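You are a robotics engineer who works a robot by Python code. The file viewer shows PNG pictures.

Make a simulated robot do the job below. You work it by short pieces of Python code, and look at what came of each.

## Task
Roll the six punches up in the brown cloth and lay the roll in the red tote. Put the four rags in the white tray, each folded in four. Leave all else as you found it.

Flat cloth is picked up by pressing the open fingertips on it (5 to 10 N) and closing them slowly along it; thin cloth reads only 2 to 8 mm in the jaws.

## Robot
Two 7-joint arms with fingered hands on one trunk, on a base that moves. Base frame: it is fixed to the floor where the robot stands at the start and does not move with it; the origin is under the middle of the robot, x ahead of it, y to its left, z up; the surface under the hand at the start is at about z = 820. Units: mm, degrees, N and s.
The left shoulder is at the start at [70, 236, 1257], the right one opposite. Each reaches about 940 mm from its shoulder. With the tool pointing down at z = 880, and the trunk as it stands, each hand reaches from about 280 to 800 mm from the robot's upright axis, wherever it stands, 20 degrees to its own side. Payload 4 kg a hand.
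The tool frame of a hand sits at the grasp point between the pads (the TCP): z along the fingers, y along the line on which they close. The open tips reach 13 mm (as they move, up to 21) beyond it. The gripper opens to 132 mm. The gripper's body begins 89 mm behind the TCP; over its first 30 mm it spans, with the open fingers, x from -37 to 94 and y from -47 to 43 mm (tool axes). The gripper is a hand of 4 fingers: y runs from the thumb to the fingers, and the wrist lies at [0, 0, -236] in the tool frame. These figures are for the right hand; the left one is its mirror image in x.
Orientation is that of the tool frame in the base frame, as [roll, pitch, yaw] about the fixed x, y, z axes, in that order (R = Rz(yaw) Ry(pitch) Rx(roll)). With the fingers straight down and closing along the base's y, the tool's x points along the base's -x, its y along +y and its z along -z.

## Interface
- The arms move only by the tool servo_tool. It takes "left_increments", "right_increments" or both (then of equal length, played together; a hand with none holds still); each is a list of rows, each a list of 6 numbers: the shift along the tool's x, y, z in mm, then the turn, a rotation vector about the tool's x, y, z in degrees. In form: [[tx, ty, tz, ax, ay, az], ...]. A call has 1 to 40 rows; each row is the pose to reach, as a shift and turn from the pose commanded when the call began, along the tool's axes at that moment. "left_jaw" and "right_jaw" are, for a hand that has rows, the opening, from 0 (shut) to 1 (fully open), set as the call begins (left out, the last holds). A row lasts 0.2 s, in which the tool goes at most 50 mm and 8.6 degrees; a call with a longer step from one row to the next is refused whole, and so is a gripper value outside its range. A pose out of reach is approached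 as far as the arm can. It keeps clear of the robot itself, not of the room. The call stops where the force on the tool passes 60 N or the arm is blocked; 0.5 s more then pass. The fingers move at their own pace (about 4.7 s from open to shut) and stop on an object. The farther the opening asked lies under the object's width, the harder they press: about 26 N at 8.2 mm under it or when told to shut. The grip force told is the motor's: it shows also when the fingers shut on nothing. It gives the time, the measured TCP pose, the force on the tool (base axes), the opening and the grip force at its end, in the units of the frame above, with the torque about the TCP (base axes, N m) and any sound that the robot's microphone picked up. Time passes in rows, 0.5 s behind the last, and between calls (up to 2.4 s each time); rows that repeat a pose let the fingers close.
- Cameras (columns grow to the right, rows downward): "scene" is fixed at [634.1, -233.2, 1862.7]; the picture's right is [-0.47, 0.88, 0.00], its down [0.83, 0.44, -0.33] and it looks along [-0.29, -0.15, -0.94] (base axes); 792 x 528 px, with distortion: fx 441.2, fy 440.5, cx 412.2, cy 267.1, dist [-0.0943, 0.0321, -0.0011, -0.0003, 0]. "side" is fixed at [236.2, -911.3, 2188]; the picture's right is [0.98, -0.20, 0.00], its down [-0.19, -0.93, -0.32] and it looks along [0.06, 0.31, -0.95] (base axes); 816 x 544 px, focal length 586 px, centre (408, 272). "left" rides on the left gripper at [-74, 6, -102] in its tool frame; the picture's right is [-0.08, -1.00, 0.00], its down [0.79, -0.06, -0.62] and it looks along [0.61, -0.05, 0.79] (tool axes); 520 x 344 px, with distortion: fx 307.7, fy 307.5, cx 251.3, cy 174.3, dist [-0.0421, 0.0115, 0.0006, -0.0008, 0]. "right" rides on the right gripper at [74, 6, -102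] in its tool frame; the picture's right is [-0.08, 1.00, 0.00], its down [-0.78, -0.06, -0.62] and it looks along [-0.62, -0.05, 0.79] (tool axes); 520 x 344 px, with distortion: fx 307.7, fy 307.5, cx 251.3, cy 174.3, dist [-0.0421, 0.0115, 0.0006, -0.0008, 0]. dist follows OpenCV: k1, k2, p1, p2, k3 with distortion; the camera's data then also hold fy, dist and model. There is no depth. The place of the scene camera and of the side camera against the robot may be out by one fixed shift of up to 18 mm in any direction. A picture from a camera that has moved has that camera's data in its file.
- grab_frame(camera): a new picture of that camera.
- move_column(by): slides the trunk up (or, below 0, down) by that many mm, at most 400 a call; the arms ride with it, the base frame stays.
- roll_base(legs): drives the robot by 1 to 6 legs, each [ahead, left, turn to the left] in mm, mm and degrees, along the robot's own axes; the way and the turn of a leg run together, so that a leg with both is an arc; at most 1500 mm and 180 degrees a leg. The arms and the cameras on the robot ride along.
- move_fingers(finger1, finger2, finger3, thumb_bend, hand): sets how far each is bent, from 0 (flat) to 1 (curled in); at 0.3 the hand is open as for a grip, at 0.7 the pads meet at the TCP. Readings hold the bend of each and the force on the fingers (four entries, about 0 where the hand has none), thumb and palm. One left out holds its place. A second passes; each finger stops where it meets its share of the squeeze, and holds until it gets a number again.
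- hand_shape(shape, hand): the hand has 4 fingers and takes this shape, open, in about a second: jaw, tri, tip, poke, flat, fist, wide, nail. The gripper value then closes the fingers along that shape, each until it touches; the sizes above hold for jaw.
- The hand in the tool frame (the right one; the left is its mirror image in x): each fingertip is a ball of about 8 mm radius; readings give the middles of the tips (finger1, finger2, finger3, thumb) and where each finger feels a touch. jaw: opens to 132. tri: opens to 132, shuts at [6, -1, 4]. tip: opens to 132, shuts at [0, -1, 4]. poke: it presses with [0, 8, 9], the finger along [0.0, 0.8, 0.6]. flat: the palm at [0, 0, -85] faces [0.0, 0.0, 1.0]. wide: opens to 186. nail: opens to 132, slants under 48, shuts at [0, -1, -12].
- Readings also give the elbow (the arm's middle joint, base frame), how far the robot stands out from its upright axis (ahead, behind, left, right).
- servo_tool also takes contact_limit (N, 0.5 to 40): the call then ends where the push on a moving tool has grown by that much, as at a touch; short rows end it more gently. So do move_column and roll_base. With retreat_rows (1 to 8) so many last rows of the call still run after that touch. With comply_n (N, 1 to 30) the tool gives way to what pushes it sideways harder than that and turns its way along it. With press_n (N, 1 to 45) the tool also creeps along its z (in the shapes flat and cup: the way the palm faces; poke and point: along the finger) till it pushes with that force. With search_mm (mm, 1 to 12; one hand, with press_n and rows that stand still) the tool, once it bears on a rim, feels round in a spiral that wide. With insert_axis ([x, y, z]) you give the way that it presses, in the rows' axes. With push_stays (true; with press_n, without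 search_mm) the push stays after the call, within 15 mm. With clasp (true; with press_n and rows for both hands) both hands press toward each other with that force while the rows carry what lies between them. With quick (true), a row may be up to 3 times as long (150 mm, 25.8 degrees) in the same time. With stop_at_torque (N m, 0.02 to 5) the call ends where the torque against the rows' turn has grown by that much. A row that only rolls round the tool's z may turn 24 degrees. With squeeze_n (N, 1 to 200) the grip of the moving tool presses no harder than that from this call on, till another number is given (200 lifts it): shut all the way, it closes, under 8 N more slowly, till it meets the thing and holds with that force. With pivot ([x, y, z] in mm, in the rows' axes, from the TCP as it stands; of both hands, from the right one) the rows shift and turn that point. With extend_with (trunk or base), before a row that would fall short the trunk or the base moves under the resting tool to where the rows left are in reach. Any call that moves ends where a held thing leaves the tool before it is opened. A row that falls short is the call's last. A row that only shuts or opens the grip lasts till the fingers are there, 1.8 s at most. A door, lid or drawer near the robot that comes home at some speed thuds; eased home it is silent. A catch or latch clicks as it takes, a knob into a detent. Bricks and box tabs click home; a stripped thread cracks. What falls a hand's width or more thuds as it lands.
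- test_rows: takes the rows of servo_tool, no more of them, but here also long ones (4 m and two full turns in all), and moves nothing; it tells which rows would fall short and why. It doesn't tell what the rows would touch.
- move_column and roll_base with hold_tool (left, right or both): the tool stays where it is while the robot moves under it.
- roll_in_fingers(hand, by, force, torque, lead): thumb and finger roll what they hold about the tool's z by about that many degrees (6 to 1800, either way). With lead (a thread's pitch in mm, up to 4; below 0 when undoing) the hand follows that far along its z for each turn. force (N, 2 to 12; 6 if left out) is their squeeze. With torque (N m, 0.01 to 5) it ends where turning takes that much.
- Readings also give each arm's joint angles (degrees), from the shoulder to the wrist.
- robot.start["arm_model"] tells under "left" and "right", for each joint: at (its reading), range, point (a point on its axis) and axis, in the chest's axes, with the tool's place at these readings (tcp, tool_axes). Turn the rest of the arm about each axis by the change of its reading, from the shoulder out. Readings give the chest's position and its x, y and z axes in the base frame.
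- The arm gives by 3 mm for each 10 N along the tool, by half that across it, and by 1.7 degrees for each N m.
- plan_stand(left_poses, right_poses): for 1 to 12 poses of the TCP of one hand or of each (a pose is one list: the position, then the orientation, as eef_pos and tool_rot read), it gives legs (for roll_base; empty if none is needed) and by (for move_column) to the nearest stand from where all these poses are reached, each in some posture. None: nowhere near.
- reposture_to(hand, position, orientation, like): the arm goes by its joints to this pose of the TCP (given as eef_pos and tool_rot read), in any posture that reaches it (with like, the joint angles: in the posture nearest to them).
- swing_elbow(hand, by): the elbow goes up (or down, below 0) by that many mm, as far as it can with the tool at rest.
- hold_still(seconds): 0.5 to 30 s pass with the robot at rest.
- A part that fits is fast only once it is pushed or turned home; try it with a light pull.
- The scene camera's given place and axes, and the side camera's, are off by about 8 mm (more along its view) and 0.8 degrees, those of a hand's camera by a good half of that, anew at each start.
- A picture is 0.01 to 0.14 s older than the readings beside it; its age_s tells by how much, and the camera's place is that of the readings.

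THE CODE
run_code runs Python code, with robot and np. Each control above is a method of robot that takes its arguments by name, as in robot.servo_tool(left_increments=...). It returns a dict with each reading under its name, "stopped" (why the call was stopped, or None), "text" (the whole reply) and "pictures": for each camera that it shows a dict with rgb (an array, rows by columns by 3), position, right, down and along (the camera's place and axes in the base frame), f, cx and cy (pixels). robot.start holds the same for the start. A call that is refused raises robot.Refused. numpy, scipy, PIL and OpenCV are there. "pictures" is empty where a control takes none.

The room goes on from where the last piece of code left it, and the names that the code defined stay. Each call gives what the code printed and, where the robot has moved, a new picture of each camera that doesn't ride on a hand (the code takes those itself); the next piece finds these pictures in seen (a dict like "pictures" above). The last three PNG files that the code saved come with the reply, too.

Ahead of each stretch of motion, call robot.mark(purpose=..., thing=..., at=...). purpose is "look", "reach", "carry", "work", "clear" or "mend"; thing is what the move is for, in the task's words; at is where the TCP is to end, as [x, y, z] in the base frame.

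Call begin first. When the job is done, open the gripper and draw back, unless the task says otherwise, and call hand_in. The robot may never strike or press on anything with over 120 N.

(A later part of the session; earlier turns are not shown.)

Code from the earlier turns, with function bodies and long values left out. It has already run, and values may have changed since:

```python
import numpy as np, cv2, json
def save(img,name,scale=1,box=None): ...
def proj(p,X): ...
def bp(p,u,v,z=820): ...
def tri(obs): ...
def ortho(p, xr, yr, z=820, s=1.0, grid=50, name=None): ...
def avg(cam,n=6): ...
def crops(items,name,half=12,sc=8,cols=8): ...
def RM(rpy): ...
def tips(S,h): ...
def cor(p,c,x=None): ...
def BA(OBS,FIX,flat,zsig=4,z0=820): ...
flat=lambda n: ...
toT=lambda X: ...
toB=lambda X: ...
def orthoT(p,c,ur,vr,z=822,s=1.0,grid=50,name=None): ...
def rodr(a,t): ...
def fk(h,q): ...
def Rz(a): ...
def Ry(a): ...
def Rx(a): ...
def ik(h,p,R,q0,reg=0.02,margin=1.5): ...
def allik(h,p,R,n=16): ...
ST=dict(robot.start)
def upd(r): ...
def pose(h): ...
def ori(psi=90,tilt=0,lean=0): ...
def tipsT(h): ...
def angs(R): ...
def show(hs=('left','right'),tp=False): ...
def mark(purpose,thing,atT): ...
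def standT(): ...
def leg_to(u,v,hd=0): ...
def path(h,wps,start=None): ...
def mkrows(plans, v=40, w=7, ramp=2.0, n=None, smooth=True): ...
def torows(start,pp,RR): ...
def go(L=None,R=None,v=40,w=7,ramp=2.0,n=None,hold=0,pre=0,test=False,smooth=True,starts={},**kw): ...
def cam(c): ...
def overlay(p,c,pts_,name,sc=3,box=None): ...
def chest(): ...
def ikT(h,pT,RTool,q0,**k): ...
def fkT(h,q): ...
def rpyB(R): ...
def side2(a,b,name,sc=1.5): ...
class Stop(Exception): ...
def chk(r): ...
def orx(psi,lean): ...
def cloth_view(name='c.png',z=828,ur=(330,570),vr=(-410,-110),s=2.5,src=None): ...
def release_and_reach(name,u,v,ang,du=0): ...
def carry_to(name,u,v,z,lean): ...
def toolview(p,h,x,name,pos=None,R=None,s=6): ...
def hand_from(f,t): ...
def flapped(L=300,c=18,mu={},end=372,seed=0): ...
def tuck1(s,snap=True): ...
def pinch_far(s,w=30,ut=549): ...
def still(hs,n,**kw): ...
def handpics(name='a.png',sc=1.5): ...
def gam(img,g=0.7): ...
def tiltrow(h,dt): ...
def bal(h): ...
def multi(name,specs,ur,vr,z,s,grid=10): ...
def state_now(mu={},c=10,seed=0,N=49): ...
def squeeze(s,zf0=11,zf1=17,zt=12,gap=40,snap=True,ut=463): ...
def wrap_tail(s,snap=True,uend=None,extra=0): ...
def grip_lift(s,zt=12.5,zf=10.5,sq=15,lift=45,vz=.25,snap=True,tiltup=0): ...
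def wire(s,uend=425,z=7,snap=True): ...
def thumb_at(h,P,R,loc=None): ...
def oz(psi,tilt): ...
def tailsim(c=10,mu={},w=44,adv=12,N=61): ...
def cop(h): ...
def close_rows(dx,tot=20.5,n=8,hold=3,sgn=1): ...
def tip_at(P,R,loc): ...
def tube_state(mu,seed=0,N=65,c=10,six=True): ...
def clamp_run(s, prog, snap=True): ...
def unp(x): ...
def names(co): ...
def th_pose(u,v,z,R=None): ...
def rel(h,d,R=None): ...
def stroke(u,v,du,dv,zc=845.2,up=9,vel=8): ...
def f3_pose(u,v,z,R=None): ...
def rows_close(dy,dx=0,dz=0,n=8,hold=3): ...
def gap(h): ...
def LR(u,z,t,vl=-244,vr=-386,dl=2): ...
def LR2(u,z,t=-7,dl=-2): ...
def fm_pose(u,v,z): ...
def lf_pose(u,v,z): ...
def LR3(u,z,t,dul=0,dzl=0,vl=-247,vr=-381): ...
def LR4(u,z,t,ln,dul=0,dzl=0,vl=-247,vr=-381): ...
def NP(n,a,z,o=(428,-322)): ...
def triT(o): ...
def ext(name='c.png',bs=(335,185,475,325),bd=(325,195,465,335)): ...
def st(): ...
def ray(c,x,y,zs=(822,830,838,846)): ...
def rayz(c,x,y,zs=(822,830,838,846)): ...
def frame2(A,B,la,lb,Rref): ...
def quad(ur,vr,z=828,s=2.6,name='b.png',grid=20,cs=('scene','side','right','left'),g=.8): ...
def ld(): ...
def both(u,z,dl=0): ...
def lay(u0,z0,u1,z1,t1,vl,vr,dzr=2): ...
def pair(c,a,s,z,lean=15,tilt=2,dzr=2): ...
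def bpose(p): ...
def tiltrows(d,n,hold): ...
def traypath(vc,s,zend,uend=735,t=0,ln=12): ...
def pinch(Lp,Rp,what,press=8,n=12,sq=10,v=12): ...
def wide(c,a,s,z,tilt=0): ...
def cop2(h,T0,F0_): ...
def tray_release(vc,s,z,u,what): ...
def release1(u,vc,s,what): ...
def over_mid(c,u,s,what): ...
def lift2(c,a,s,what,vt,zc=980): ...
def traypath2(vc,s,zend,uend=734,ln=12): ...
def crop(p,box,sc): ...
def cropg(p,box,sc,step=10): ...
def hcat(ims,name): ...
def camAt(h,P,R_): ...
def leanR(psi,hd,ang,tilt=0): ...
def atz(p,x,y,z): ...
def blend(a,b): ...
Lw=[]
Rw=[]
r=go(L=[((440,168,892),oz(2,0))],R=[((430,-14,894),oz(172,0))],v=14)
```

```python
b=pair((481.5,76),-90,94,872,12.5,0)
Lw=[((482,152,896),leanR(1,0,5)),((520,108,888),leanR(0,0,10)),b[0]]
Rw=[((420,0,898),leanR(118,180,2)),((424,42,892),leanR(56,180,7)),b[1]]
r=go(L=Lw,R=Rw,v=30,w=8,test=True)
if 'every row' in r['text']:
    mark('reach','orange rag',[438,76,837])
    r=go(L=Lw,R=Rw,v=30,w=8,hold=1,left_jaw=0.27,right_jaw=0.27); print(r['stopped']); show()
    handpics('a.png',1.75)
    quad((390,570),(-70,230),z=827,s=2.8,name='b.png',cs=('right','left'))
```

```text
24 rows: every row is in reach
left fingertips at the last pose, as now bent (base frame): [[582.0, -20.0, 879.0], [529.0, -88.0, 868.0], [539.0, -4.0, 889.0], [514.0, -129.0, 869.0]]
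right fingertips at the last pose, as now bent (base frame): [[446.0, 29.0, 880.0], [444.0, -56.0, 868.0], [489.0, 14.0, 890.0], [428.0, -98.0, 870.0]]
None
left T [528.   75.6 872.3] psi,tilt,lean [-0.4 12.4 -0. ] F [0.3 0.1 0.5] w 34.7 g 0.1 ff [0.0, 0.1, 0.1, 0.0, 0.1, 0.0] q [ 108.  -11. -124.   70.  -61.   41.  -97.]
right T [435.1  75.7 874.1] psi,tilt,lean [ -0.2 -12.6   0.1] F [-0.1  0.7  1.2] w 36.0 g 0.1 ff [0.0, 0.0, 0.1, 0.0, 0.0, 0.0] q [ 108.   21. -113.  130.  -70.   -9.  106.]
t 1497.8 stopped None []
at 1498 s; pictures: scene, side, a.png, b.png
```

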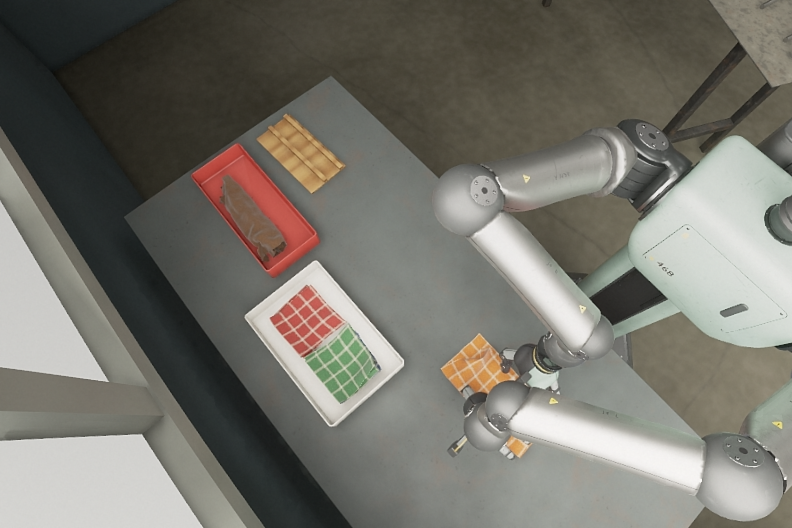

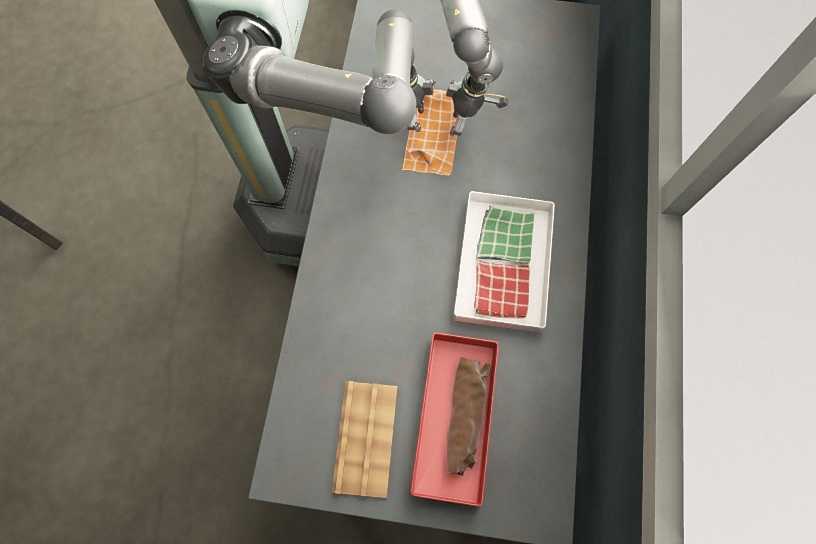

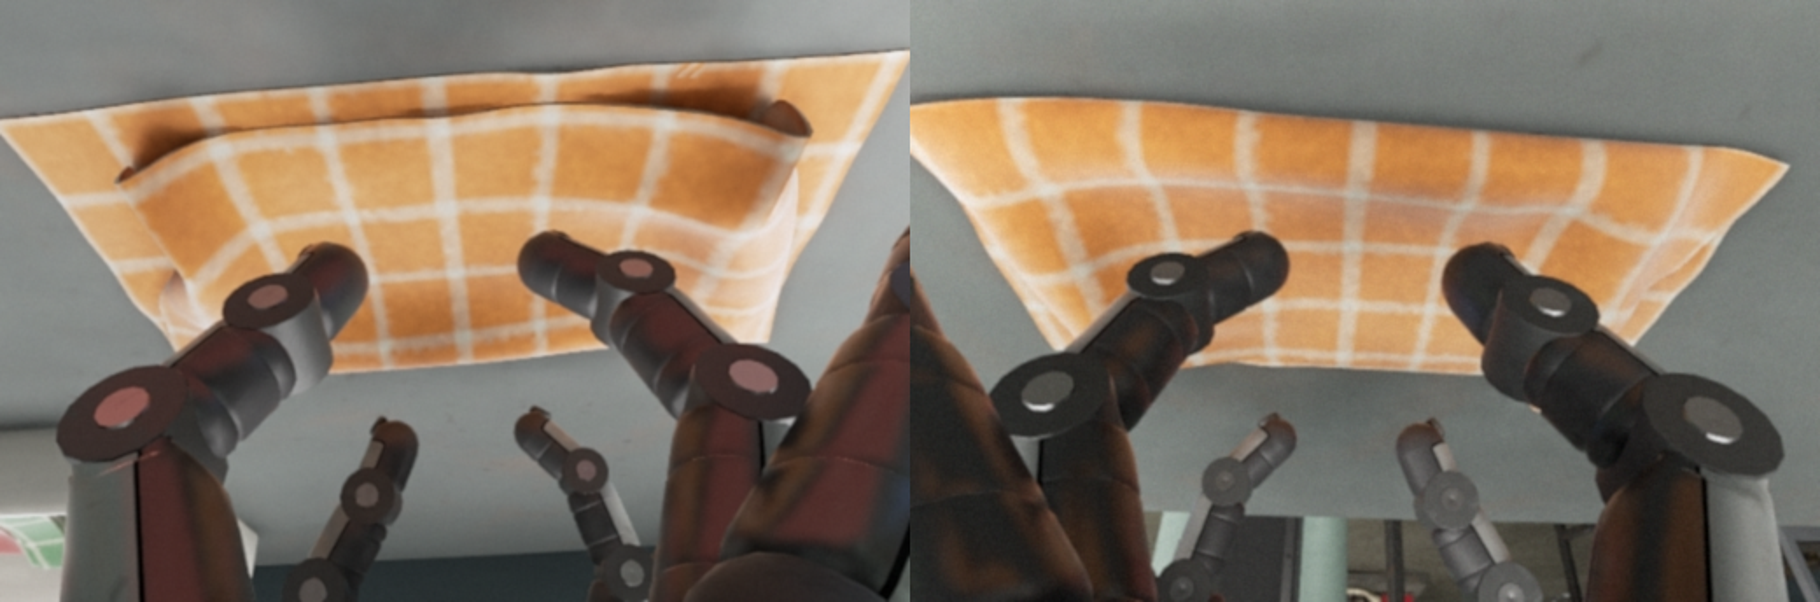

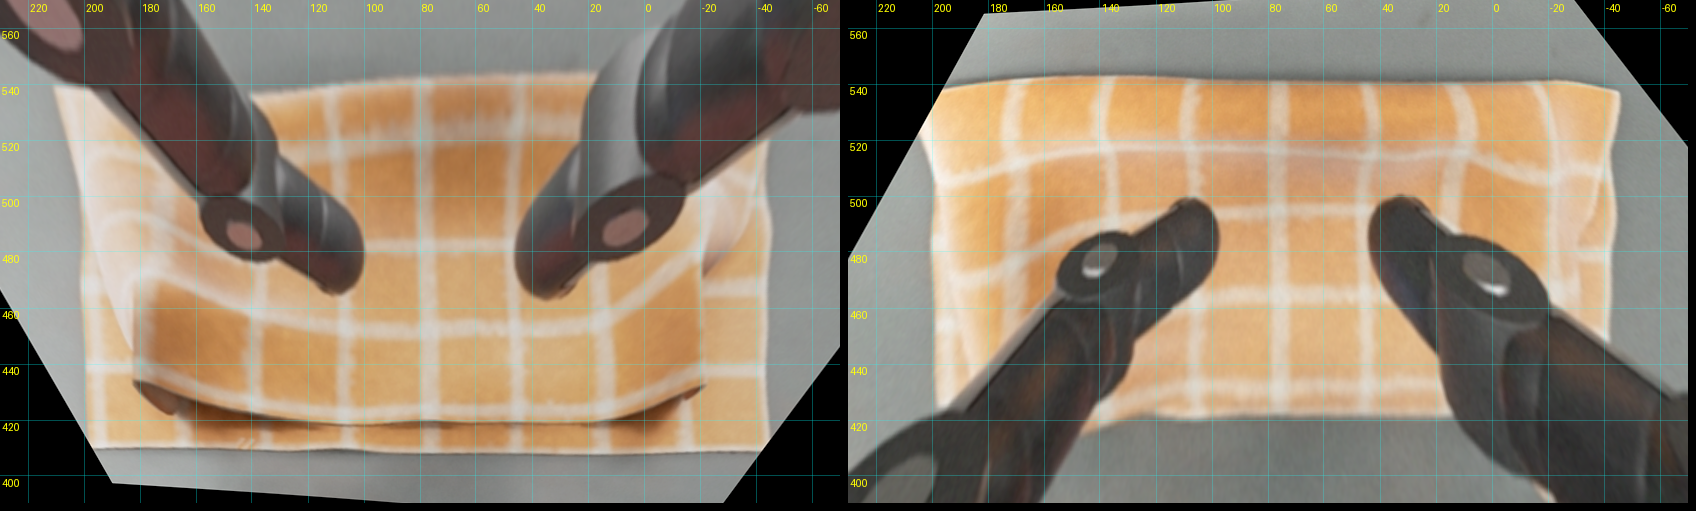

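```python
c=(482,76.3); a=-90; s=88
b=pair(c,a,s,835,12.5,tilt=0.3)
pinch(b[0],b[1],'orange rag',n=11)
handpics('a.png',1.75)
```

```text
cop [array([-3.2,  2.2]), array([  1.3, -27.7])] [array([0.4, 0.5, 9. ]), array([-1.5,  0.6,  8.5])] [array([827.5, 828.8]), array([830.2, 832.7])]
gaps [17.3, 17.9]
left T [525.5  75.4 833.4] psi,tilt,lean [ 0.1 12.1  0.1] F [-0.  -0.5  8.3] w 0.0 g 9.9 ff [0.1, 0.0, 0.0, 0.0, 1.4, 0.0] q [ 103.  -12. -126.   68.  -59.   38.  -96.]
right T [438.6  75.9 834.2] psi,tilt,lean [  0.5 -12.6   0. ] F [-0.4 -0.1  8.1] w 8.2 g 10.3 ff [0.1, 0.1, 0.1, 0.1, 0.1, 0.1] q [ 104.   20. -117.  127.  -67.  -15.  103.]
t 1505.0 stopped None []
at 1505 s; pictures: scene, side, a.png
```

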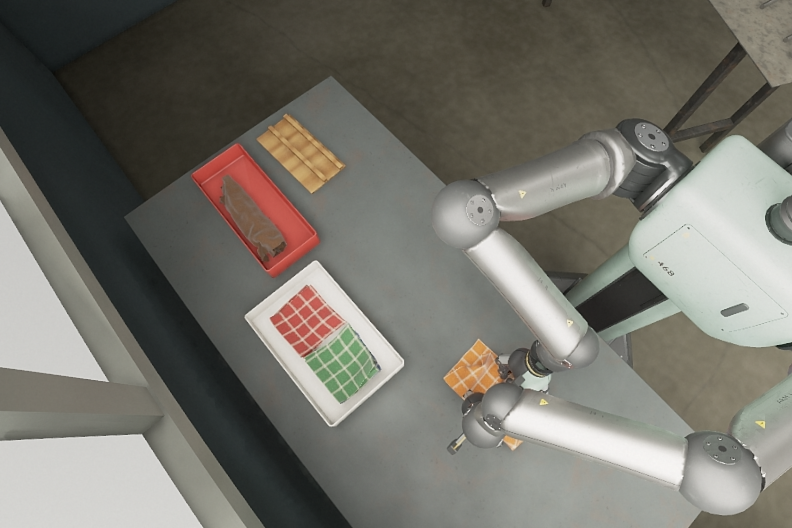

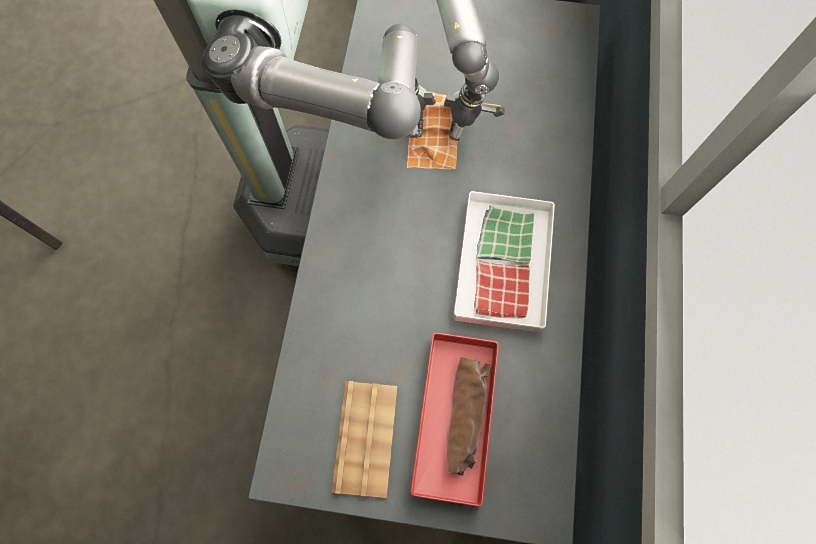

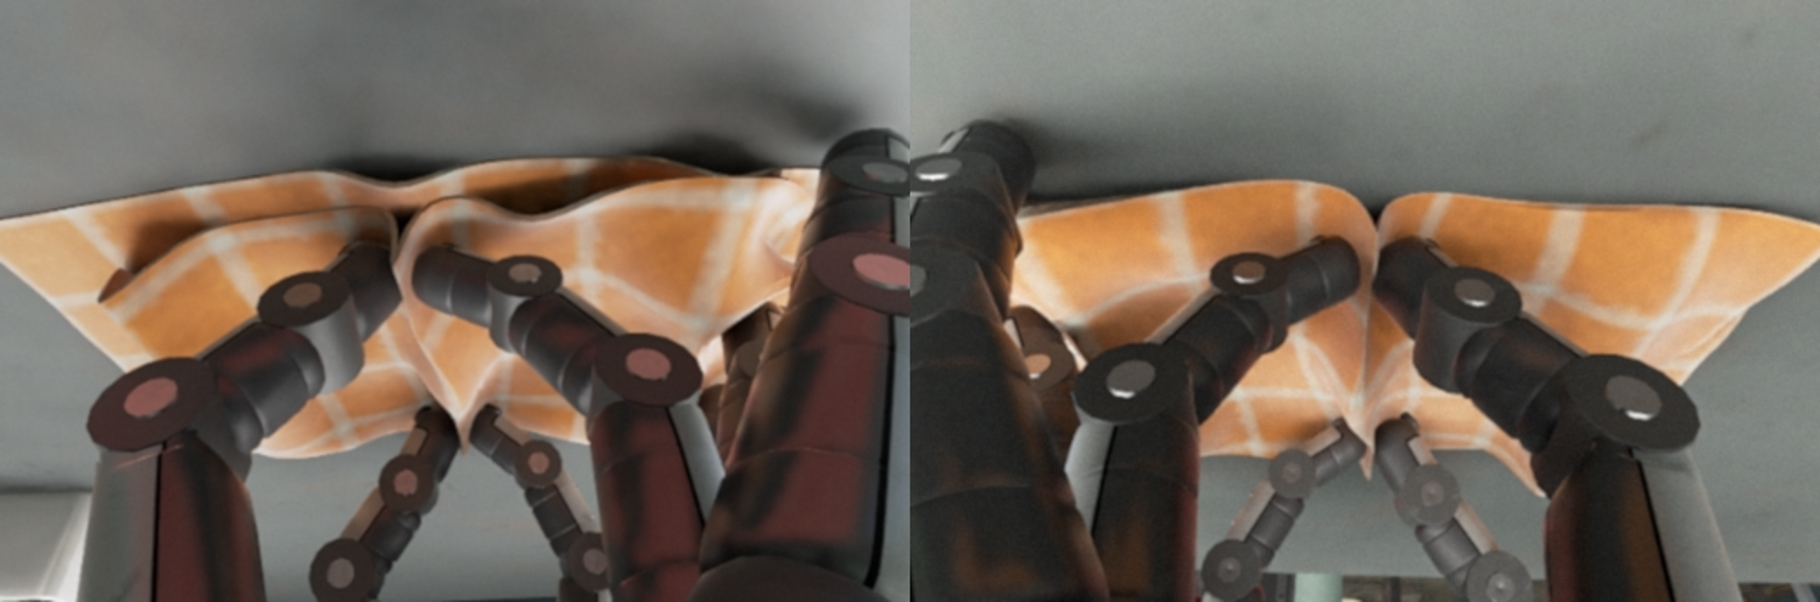

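```python
mark('mend','orange rag',[436,77,836])
b=pair(c,a,92,835,12.5,tilt=-1.2)
pR=b[1][0]+[0,1,0]; RR_=b[1][1]
r=go(R=[(pR+[-1,0,4],RR_),(pR+[-2,0,8],RR_)],n=4,hold=3,right_jaw=0.29); print(r['stopped'])
T0=np.array(ST['right_ft_torque']); Fz0=np.array(ST['right_force'])
handpics('c.png',1.75)
r=go(R=[(pR+[0,0,0.5],RR_)],n=2); chk(r)
r=still(('right',),4,press_n=9); print(cop2('right',T0,Fz0),tipsT('right')[[1,3]].round(1).tolist())
handpics('a.png',1.75)
```

```text
None
[ 3.  22.2  6.2] [[438.9, 105.0, 829.3], [438.0, 48.5, 831.6]]
at 1509 s; pictures: scene, side, c.png, a.png
```

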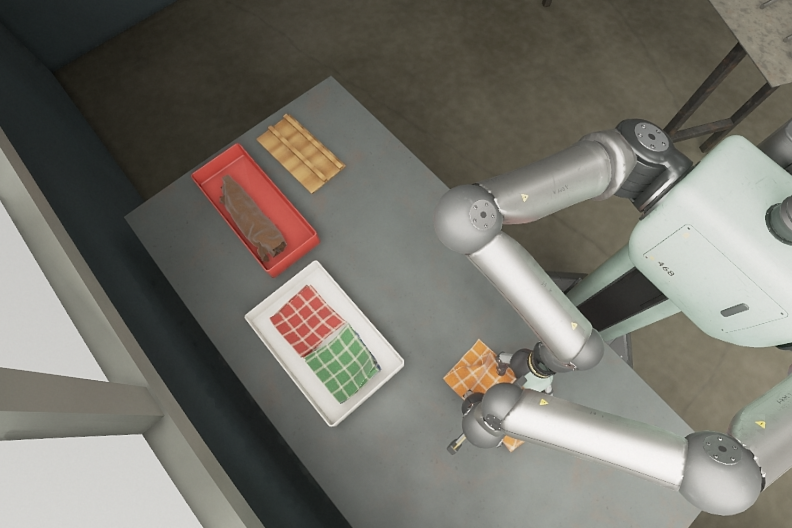

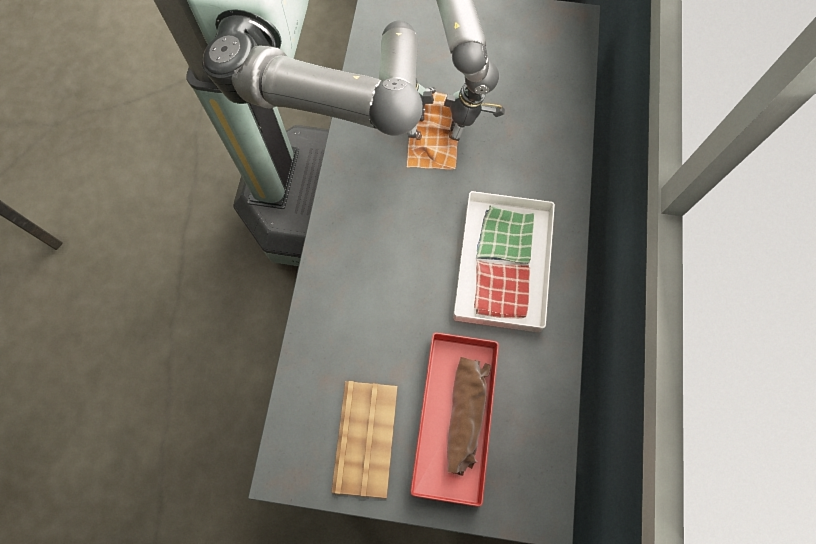

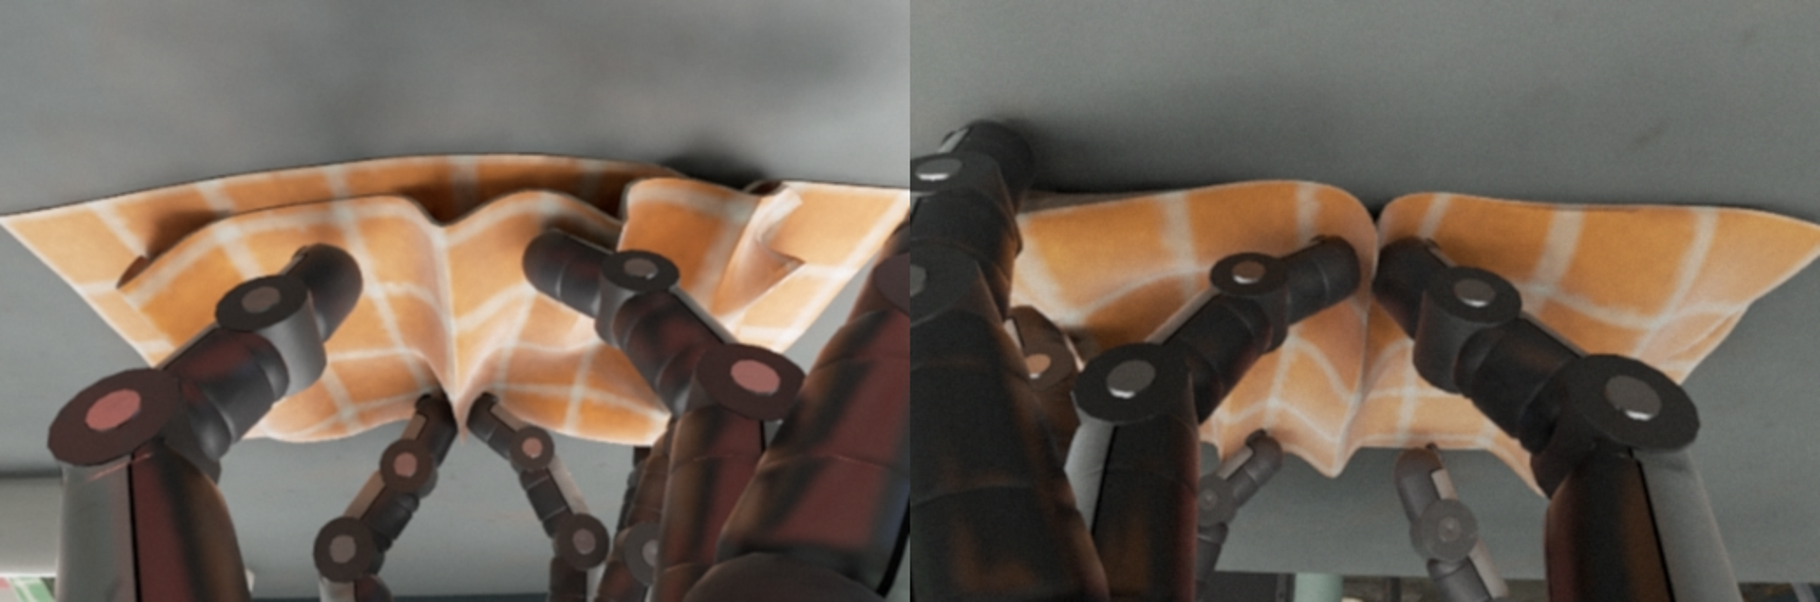

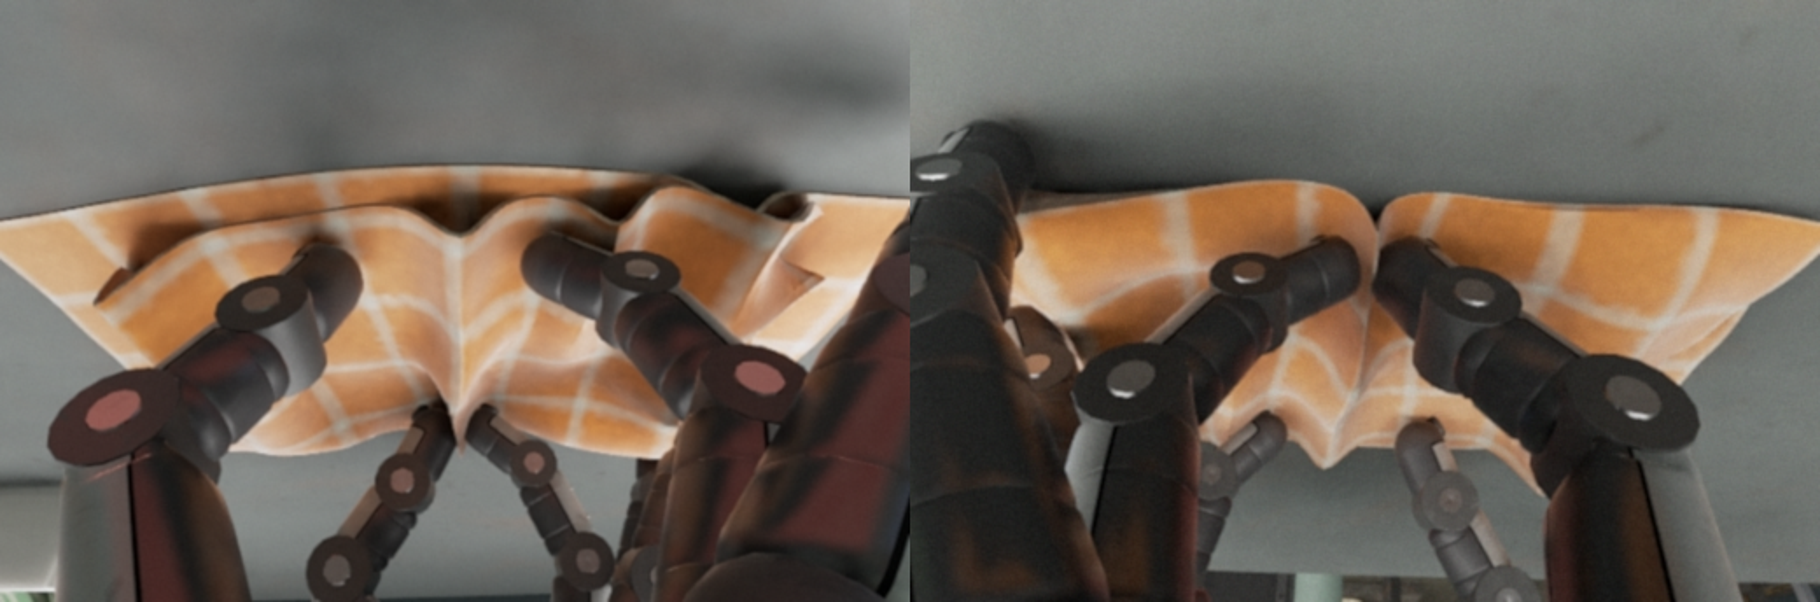

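```python
print(pose('left'),pose('right'),gap('left'),gap('right'))
try: print(T0,Fz0)
except Exception as e: print(e)
handpics('a.png',1.5)
```

```text
(array([525.53683111,  75.37538817, 833.4       ]), array([[-0.97778175, -0.00137947, -0.20962097],
       [-0.00170655,  0.99999759,  0.00137947],
       [ 0.20961856,  0.00170655, -0.97778175]])) (array([437.5788684 ,  77.61297524, 834.8       ]), array([[-0.97436858,  0.00178826,  0.22495037],
       [-0.0017006 ,  0.99988128, -0.01531473],
       [-0.22495105, -0.01530474, -0.97424986]])) 17.3 56.6
[-0.16  0.05 -0.04] [0.  0.9 1. ]
at 1509 s; pictures: a.png
```

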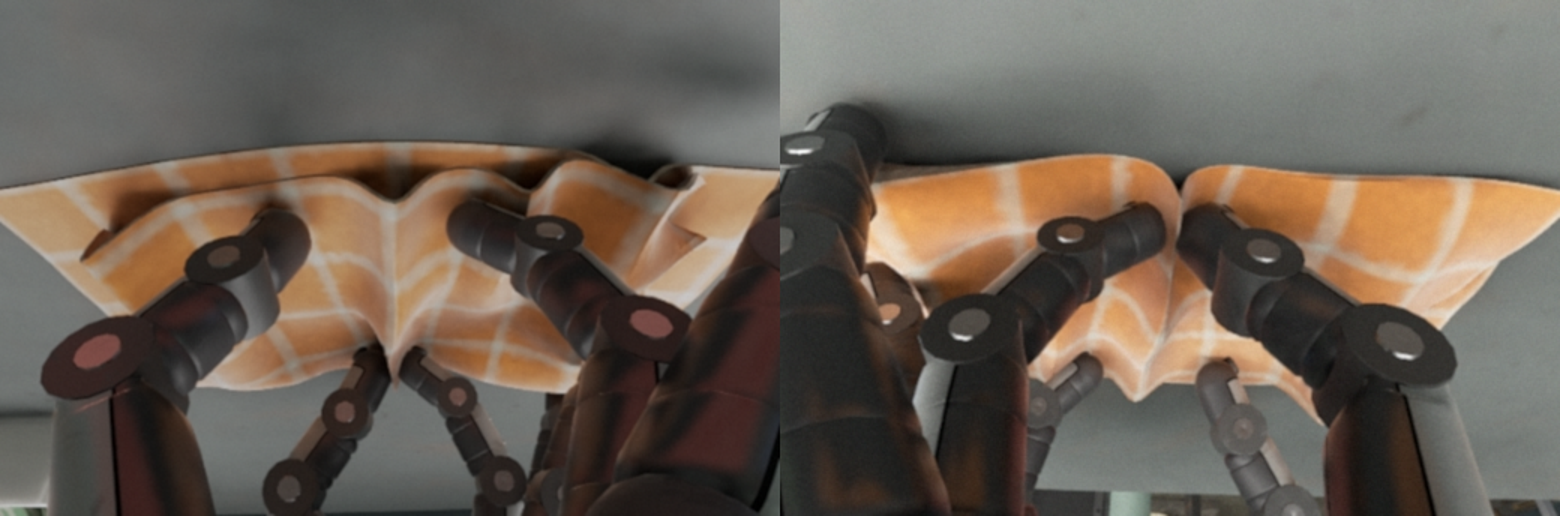

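```python
c=(482,76.3); a=-90
mark('work','orange rag',[438,76.7,834])
P=pair(c,a,92,835,12.5,tilt=-0.4)[1]
print(P[0], pose('right')[0])
P=(np.array([pose('right')[0][0],P[0][1],pose('right')[0][2]]),P[1])
r=go(R=[P],n=2,hold=4,press_n=9); chk(r)
print(cop2('right',T0,Fz0), tipsT('right').round(1)); show(('right',))
```

```text
[436.   76.3 837. ] [437.5788684   77.61297524 834.8       ]
[ 6.5 27.3  9.1] [[412.7 180.  841.3]
 [439.3 104.2 830. ]
 [458.  180.4 852.2]
 [437.9  48.2 832. ]]
right T [437.5  77.  835.8] psi,tilt,lean [ -0.1 -12.4  -0.4] F [-0.9  1.9 10.2] w 37.7 g 0.1 ff [0.1, 0.0, 0.1, 0.1, 0.0, 0.0] q [ 104.   20. -117.  127.  -68.  -14.  104.]
t 1510.6 stopped None []
at 1511 s; pictures: scene, side
```

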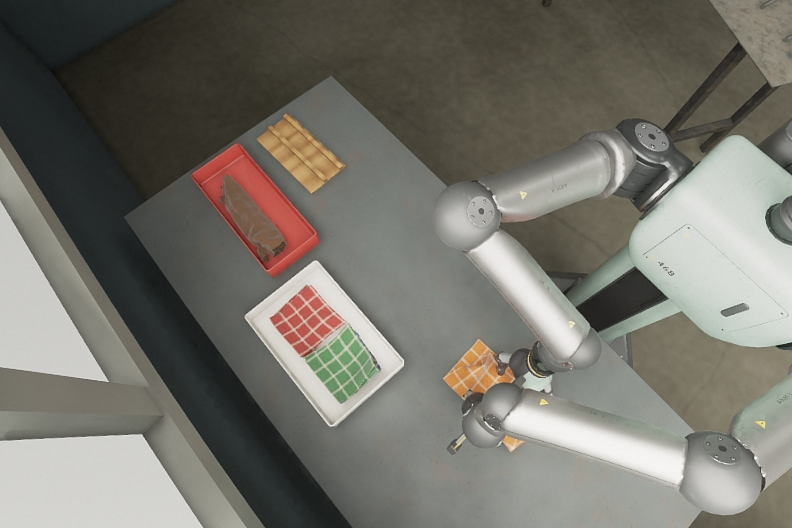

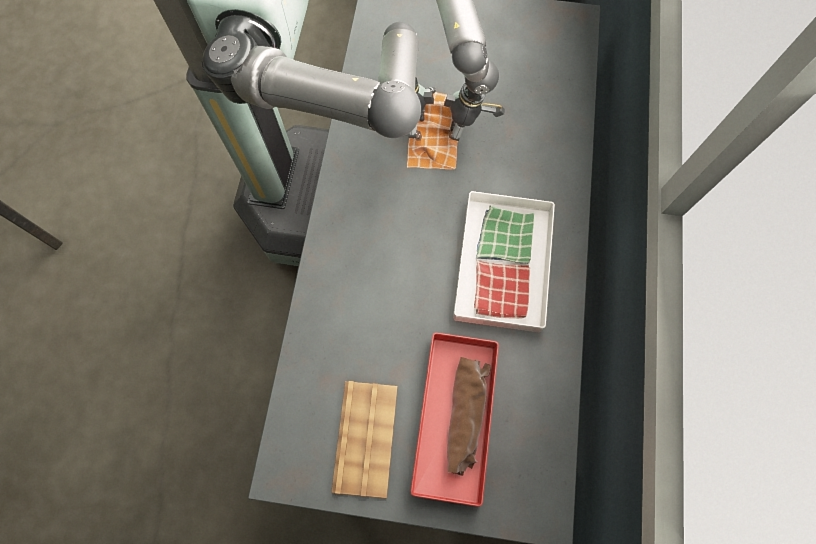

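```python
P=pair(c,a,92,835,12.5,tilt=0.8)[1]
p=pose('right')[0]
P=(np.array([p[0],76.6,p[2]]),P[1])
r=go(R=[P],n=2,hold=4,press_n=9); chk(r)
print(cop2('right',T0,Fz0), tipsT('right').round(1)); show(('right',)); handpics('a.png',1.5)
```

```text
[ 3.8 -2.   6.6] [[412.8 178.9 842.4]
 [439.2 104.3 830.7]
 [458.1 179.2 853.4]
 [438.1  48.  832.9]]
right T [437.7  76.1 835.4] psi,tilt,lean [  0.  -12.5   0.5] F [-1.3  1.1  7.5] w 38.4 g 0.0 ff [0.0, 0.0, 0.1, 0.1, 0.1, 0.1] q [ 104.   21. -117.  127.  -67.  -15.  103.]
t 1512.0 stopped None []
at 1512 s; pictures: scene, side, a.png
```

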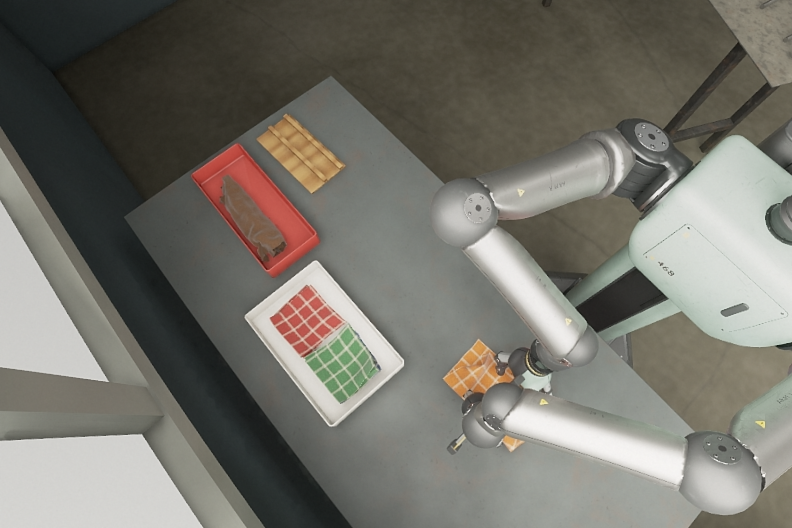

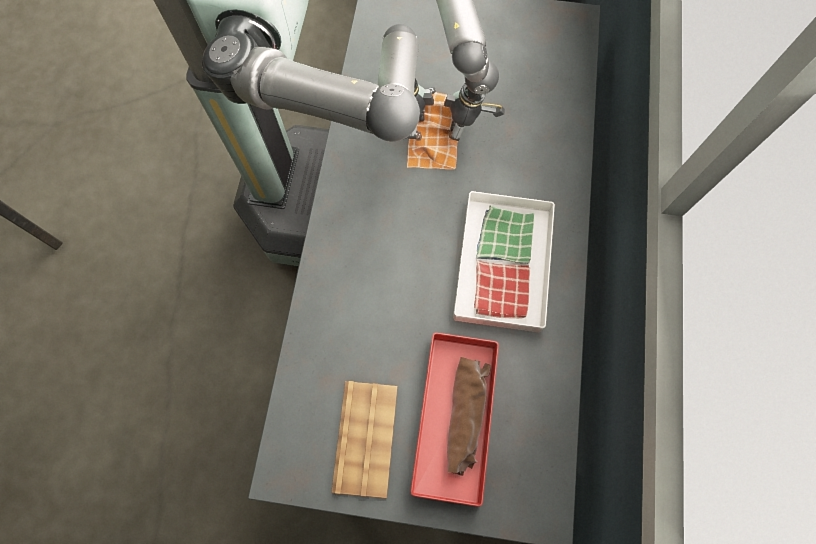

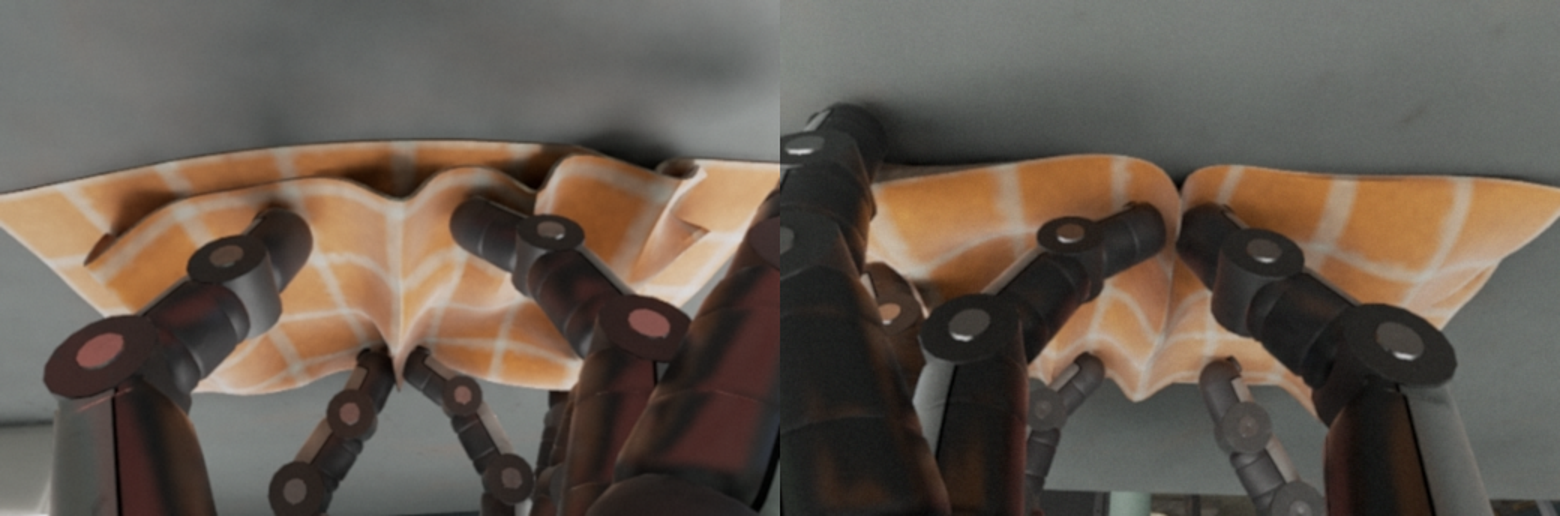

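```python
r=still(('right',),11,press_n=9,squeeze_n=10,right_jaw=0); chk(r)
print(gap('right'),gap('left'),tipsT('right').round(1)); show(); handpics('a.png',1.5)
```

```text
19.4 17.3 [[416.2 155.  827.4]
 [438.4  81.2 832.1]
 [461.1 153.3 837.2]
 [438.4  61.8 832.2]]
left T [525.6  75.3 833.3] psi,tilt,lean [ 0.1 12.1  0.1] F [ 0.1 -0.5  8.8] w 0.0 g 10.2 ff [0.1, 0.0, 0.0, 0.0, 1.4, 0.0] q [ 103.  -12. -126.   68.  -59.   38.  -96.]
right T [437.7  76.2 835.1] psi,tilt,lean [  0.  -12.5   0.5] F [-0.4  0.4  9.5] w 7.1 g 10.3 ff [0.1, 0.1, 0.0, 0.0, 0.0, 0.0] q [ 104.   21. -117.  127.  -67.  -15.  103.]
t 1516.1 stopped None []
at 1516 s; pictures: scene, side, a.png
```

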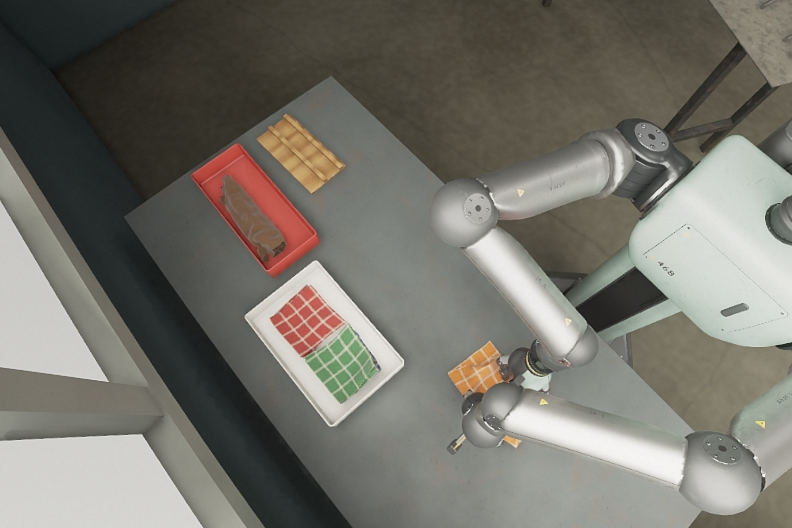

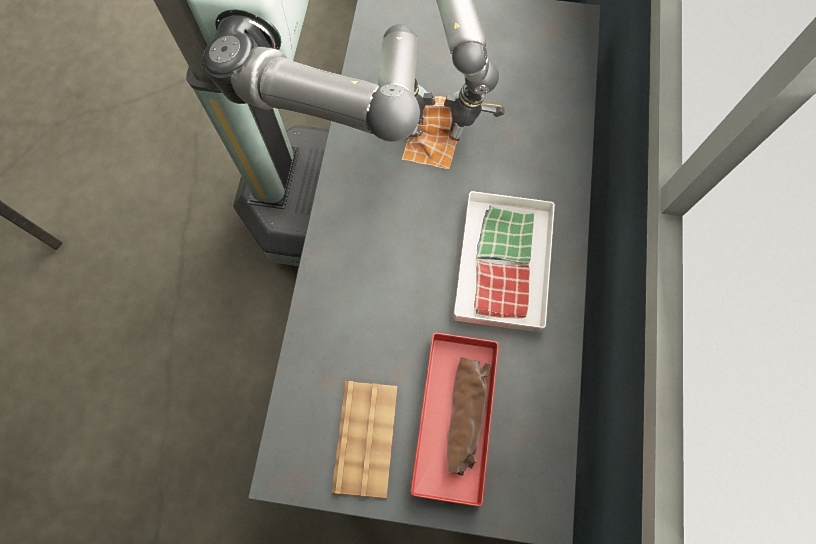

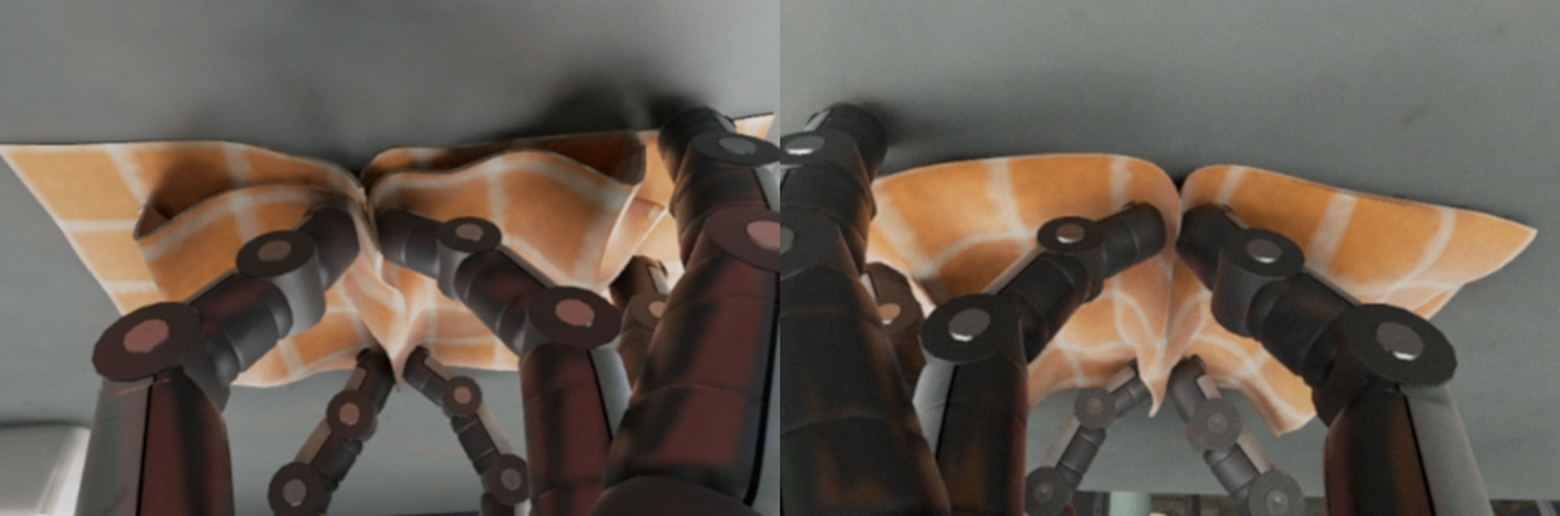

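```python
ok=lift2(c,-90,87,'orange rag',-339); print(ok,gap('left'),gap('right')); show()
```

```text
20 rows: every row is in reach
left fingertips at the last pose, as now bent (base frame): [[477.0, 65.0, 968.0], [535.0, 19.0, 971.0], [457.0, 25.0, 980.0], [553.0, 14.0, 973.0]]
right fingertips at the last pose, as now bent (base frame): [[433.0, -56.0, 972.0], [510.0, -60.0, 977.0], [450.0, -14.0, 981.0], [528.0, -66.0, 977.0]]
R [505. 115. 979.] [-0.1  0.5  1.3] 18.3 | L [-0.   0.1  0.4] 17.3 5.2 [[426.0, 970.0], [498.0, 972.0], [415.0, 984.0], [515.0, 973.0]]
True 17.3 18.3
left T [505.6 201.  976.9] psi,tilt,lean [ 89.8   0.2 -11.8] F [-0.   0.1  0.4] w 0.0 g 5.2 ff [0.1, 0.0, 0.1, 0.0, 0.0, 0.0] q [ 111.   28. -102.  110.  -70.   18.   -5.]
right T [504.6 115.3 979.2] psi,tilt,lean [90.1  0.1 12.1] F [-0.1  0.5  1.3] w 5.4 g 12.3 ff [0.0, 0.0, 0.1, 0.0, 0.0, 0.1] q [ 120.   26. -113.  111.  -59.   23.   -3.]
t 1521.2 stopped None []
at 1522 s; pictures: scene, side, c.png
```

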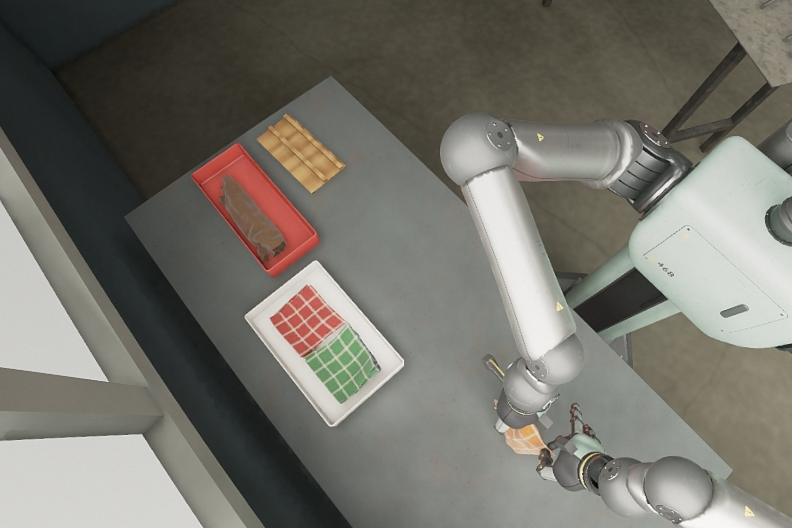

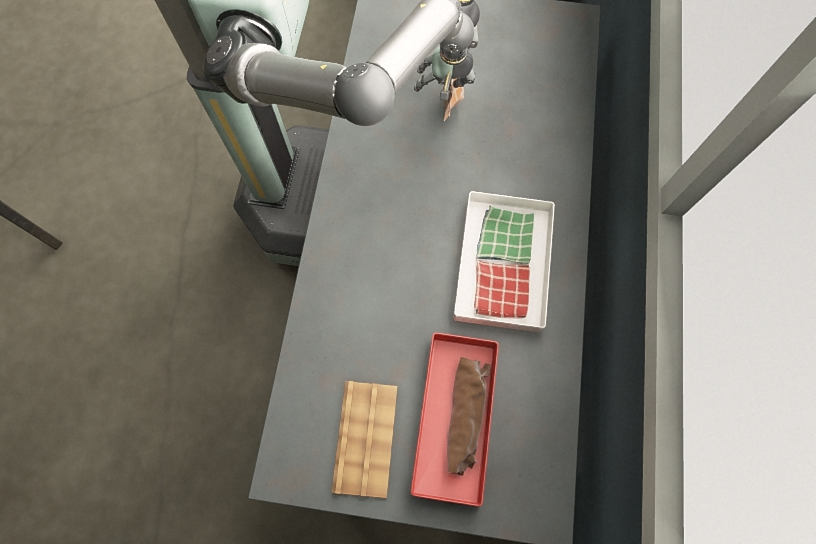

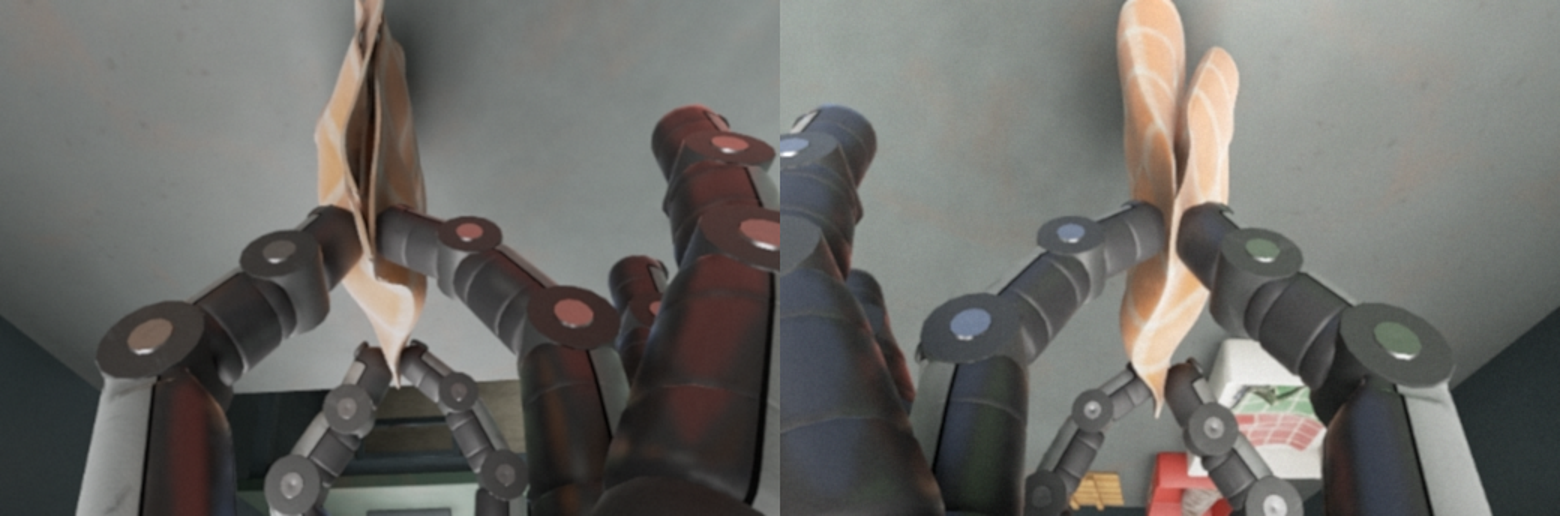

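```python
mark('carry','orange rag',[733,-380,865])
r=upd(robot.roll_base(legs=[leg_to(13,-335,0)])); chk(r); print(standT(),gap('left'),gap('right')); show(); handpics('c.png',1.5)
quad((440,800),(-480,-100),z=840,s=2.0,cs=('scene','side'))
```

```text
(np.float64(14.300628501001396), np.float64(-339.95363216838314), np.float64(0.0)) 17.3 18.3
left T [ 496.8 -294.7  976.9] psi,tilt,lean [ 90.4   0.1 -11.8] F [0.2 0.3 0.1] w 0.0 g 4.8 ff [0.0, 0.0, 0.1, 0.0, 0.1, 0.0] q [ 111.   28. -102.  110.  -70.   18.   -5.]
right T [ 497.2 -379.5  979.6] psi,tilt,lean [90.7  0.2 12. ] F [-0.1  0.3  1.1] w 5.4 g 12.2 ff [0.1, 0.1, 0.1, 0.0, 0.0, 0.0] q [ 120.   26. -113.  111.  -59.   23.   -3.]
t 1524.7 stopped None []
at 1525 s; pictures: scene, side, c.png, b.png
```

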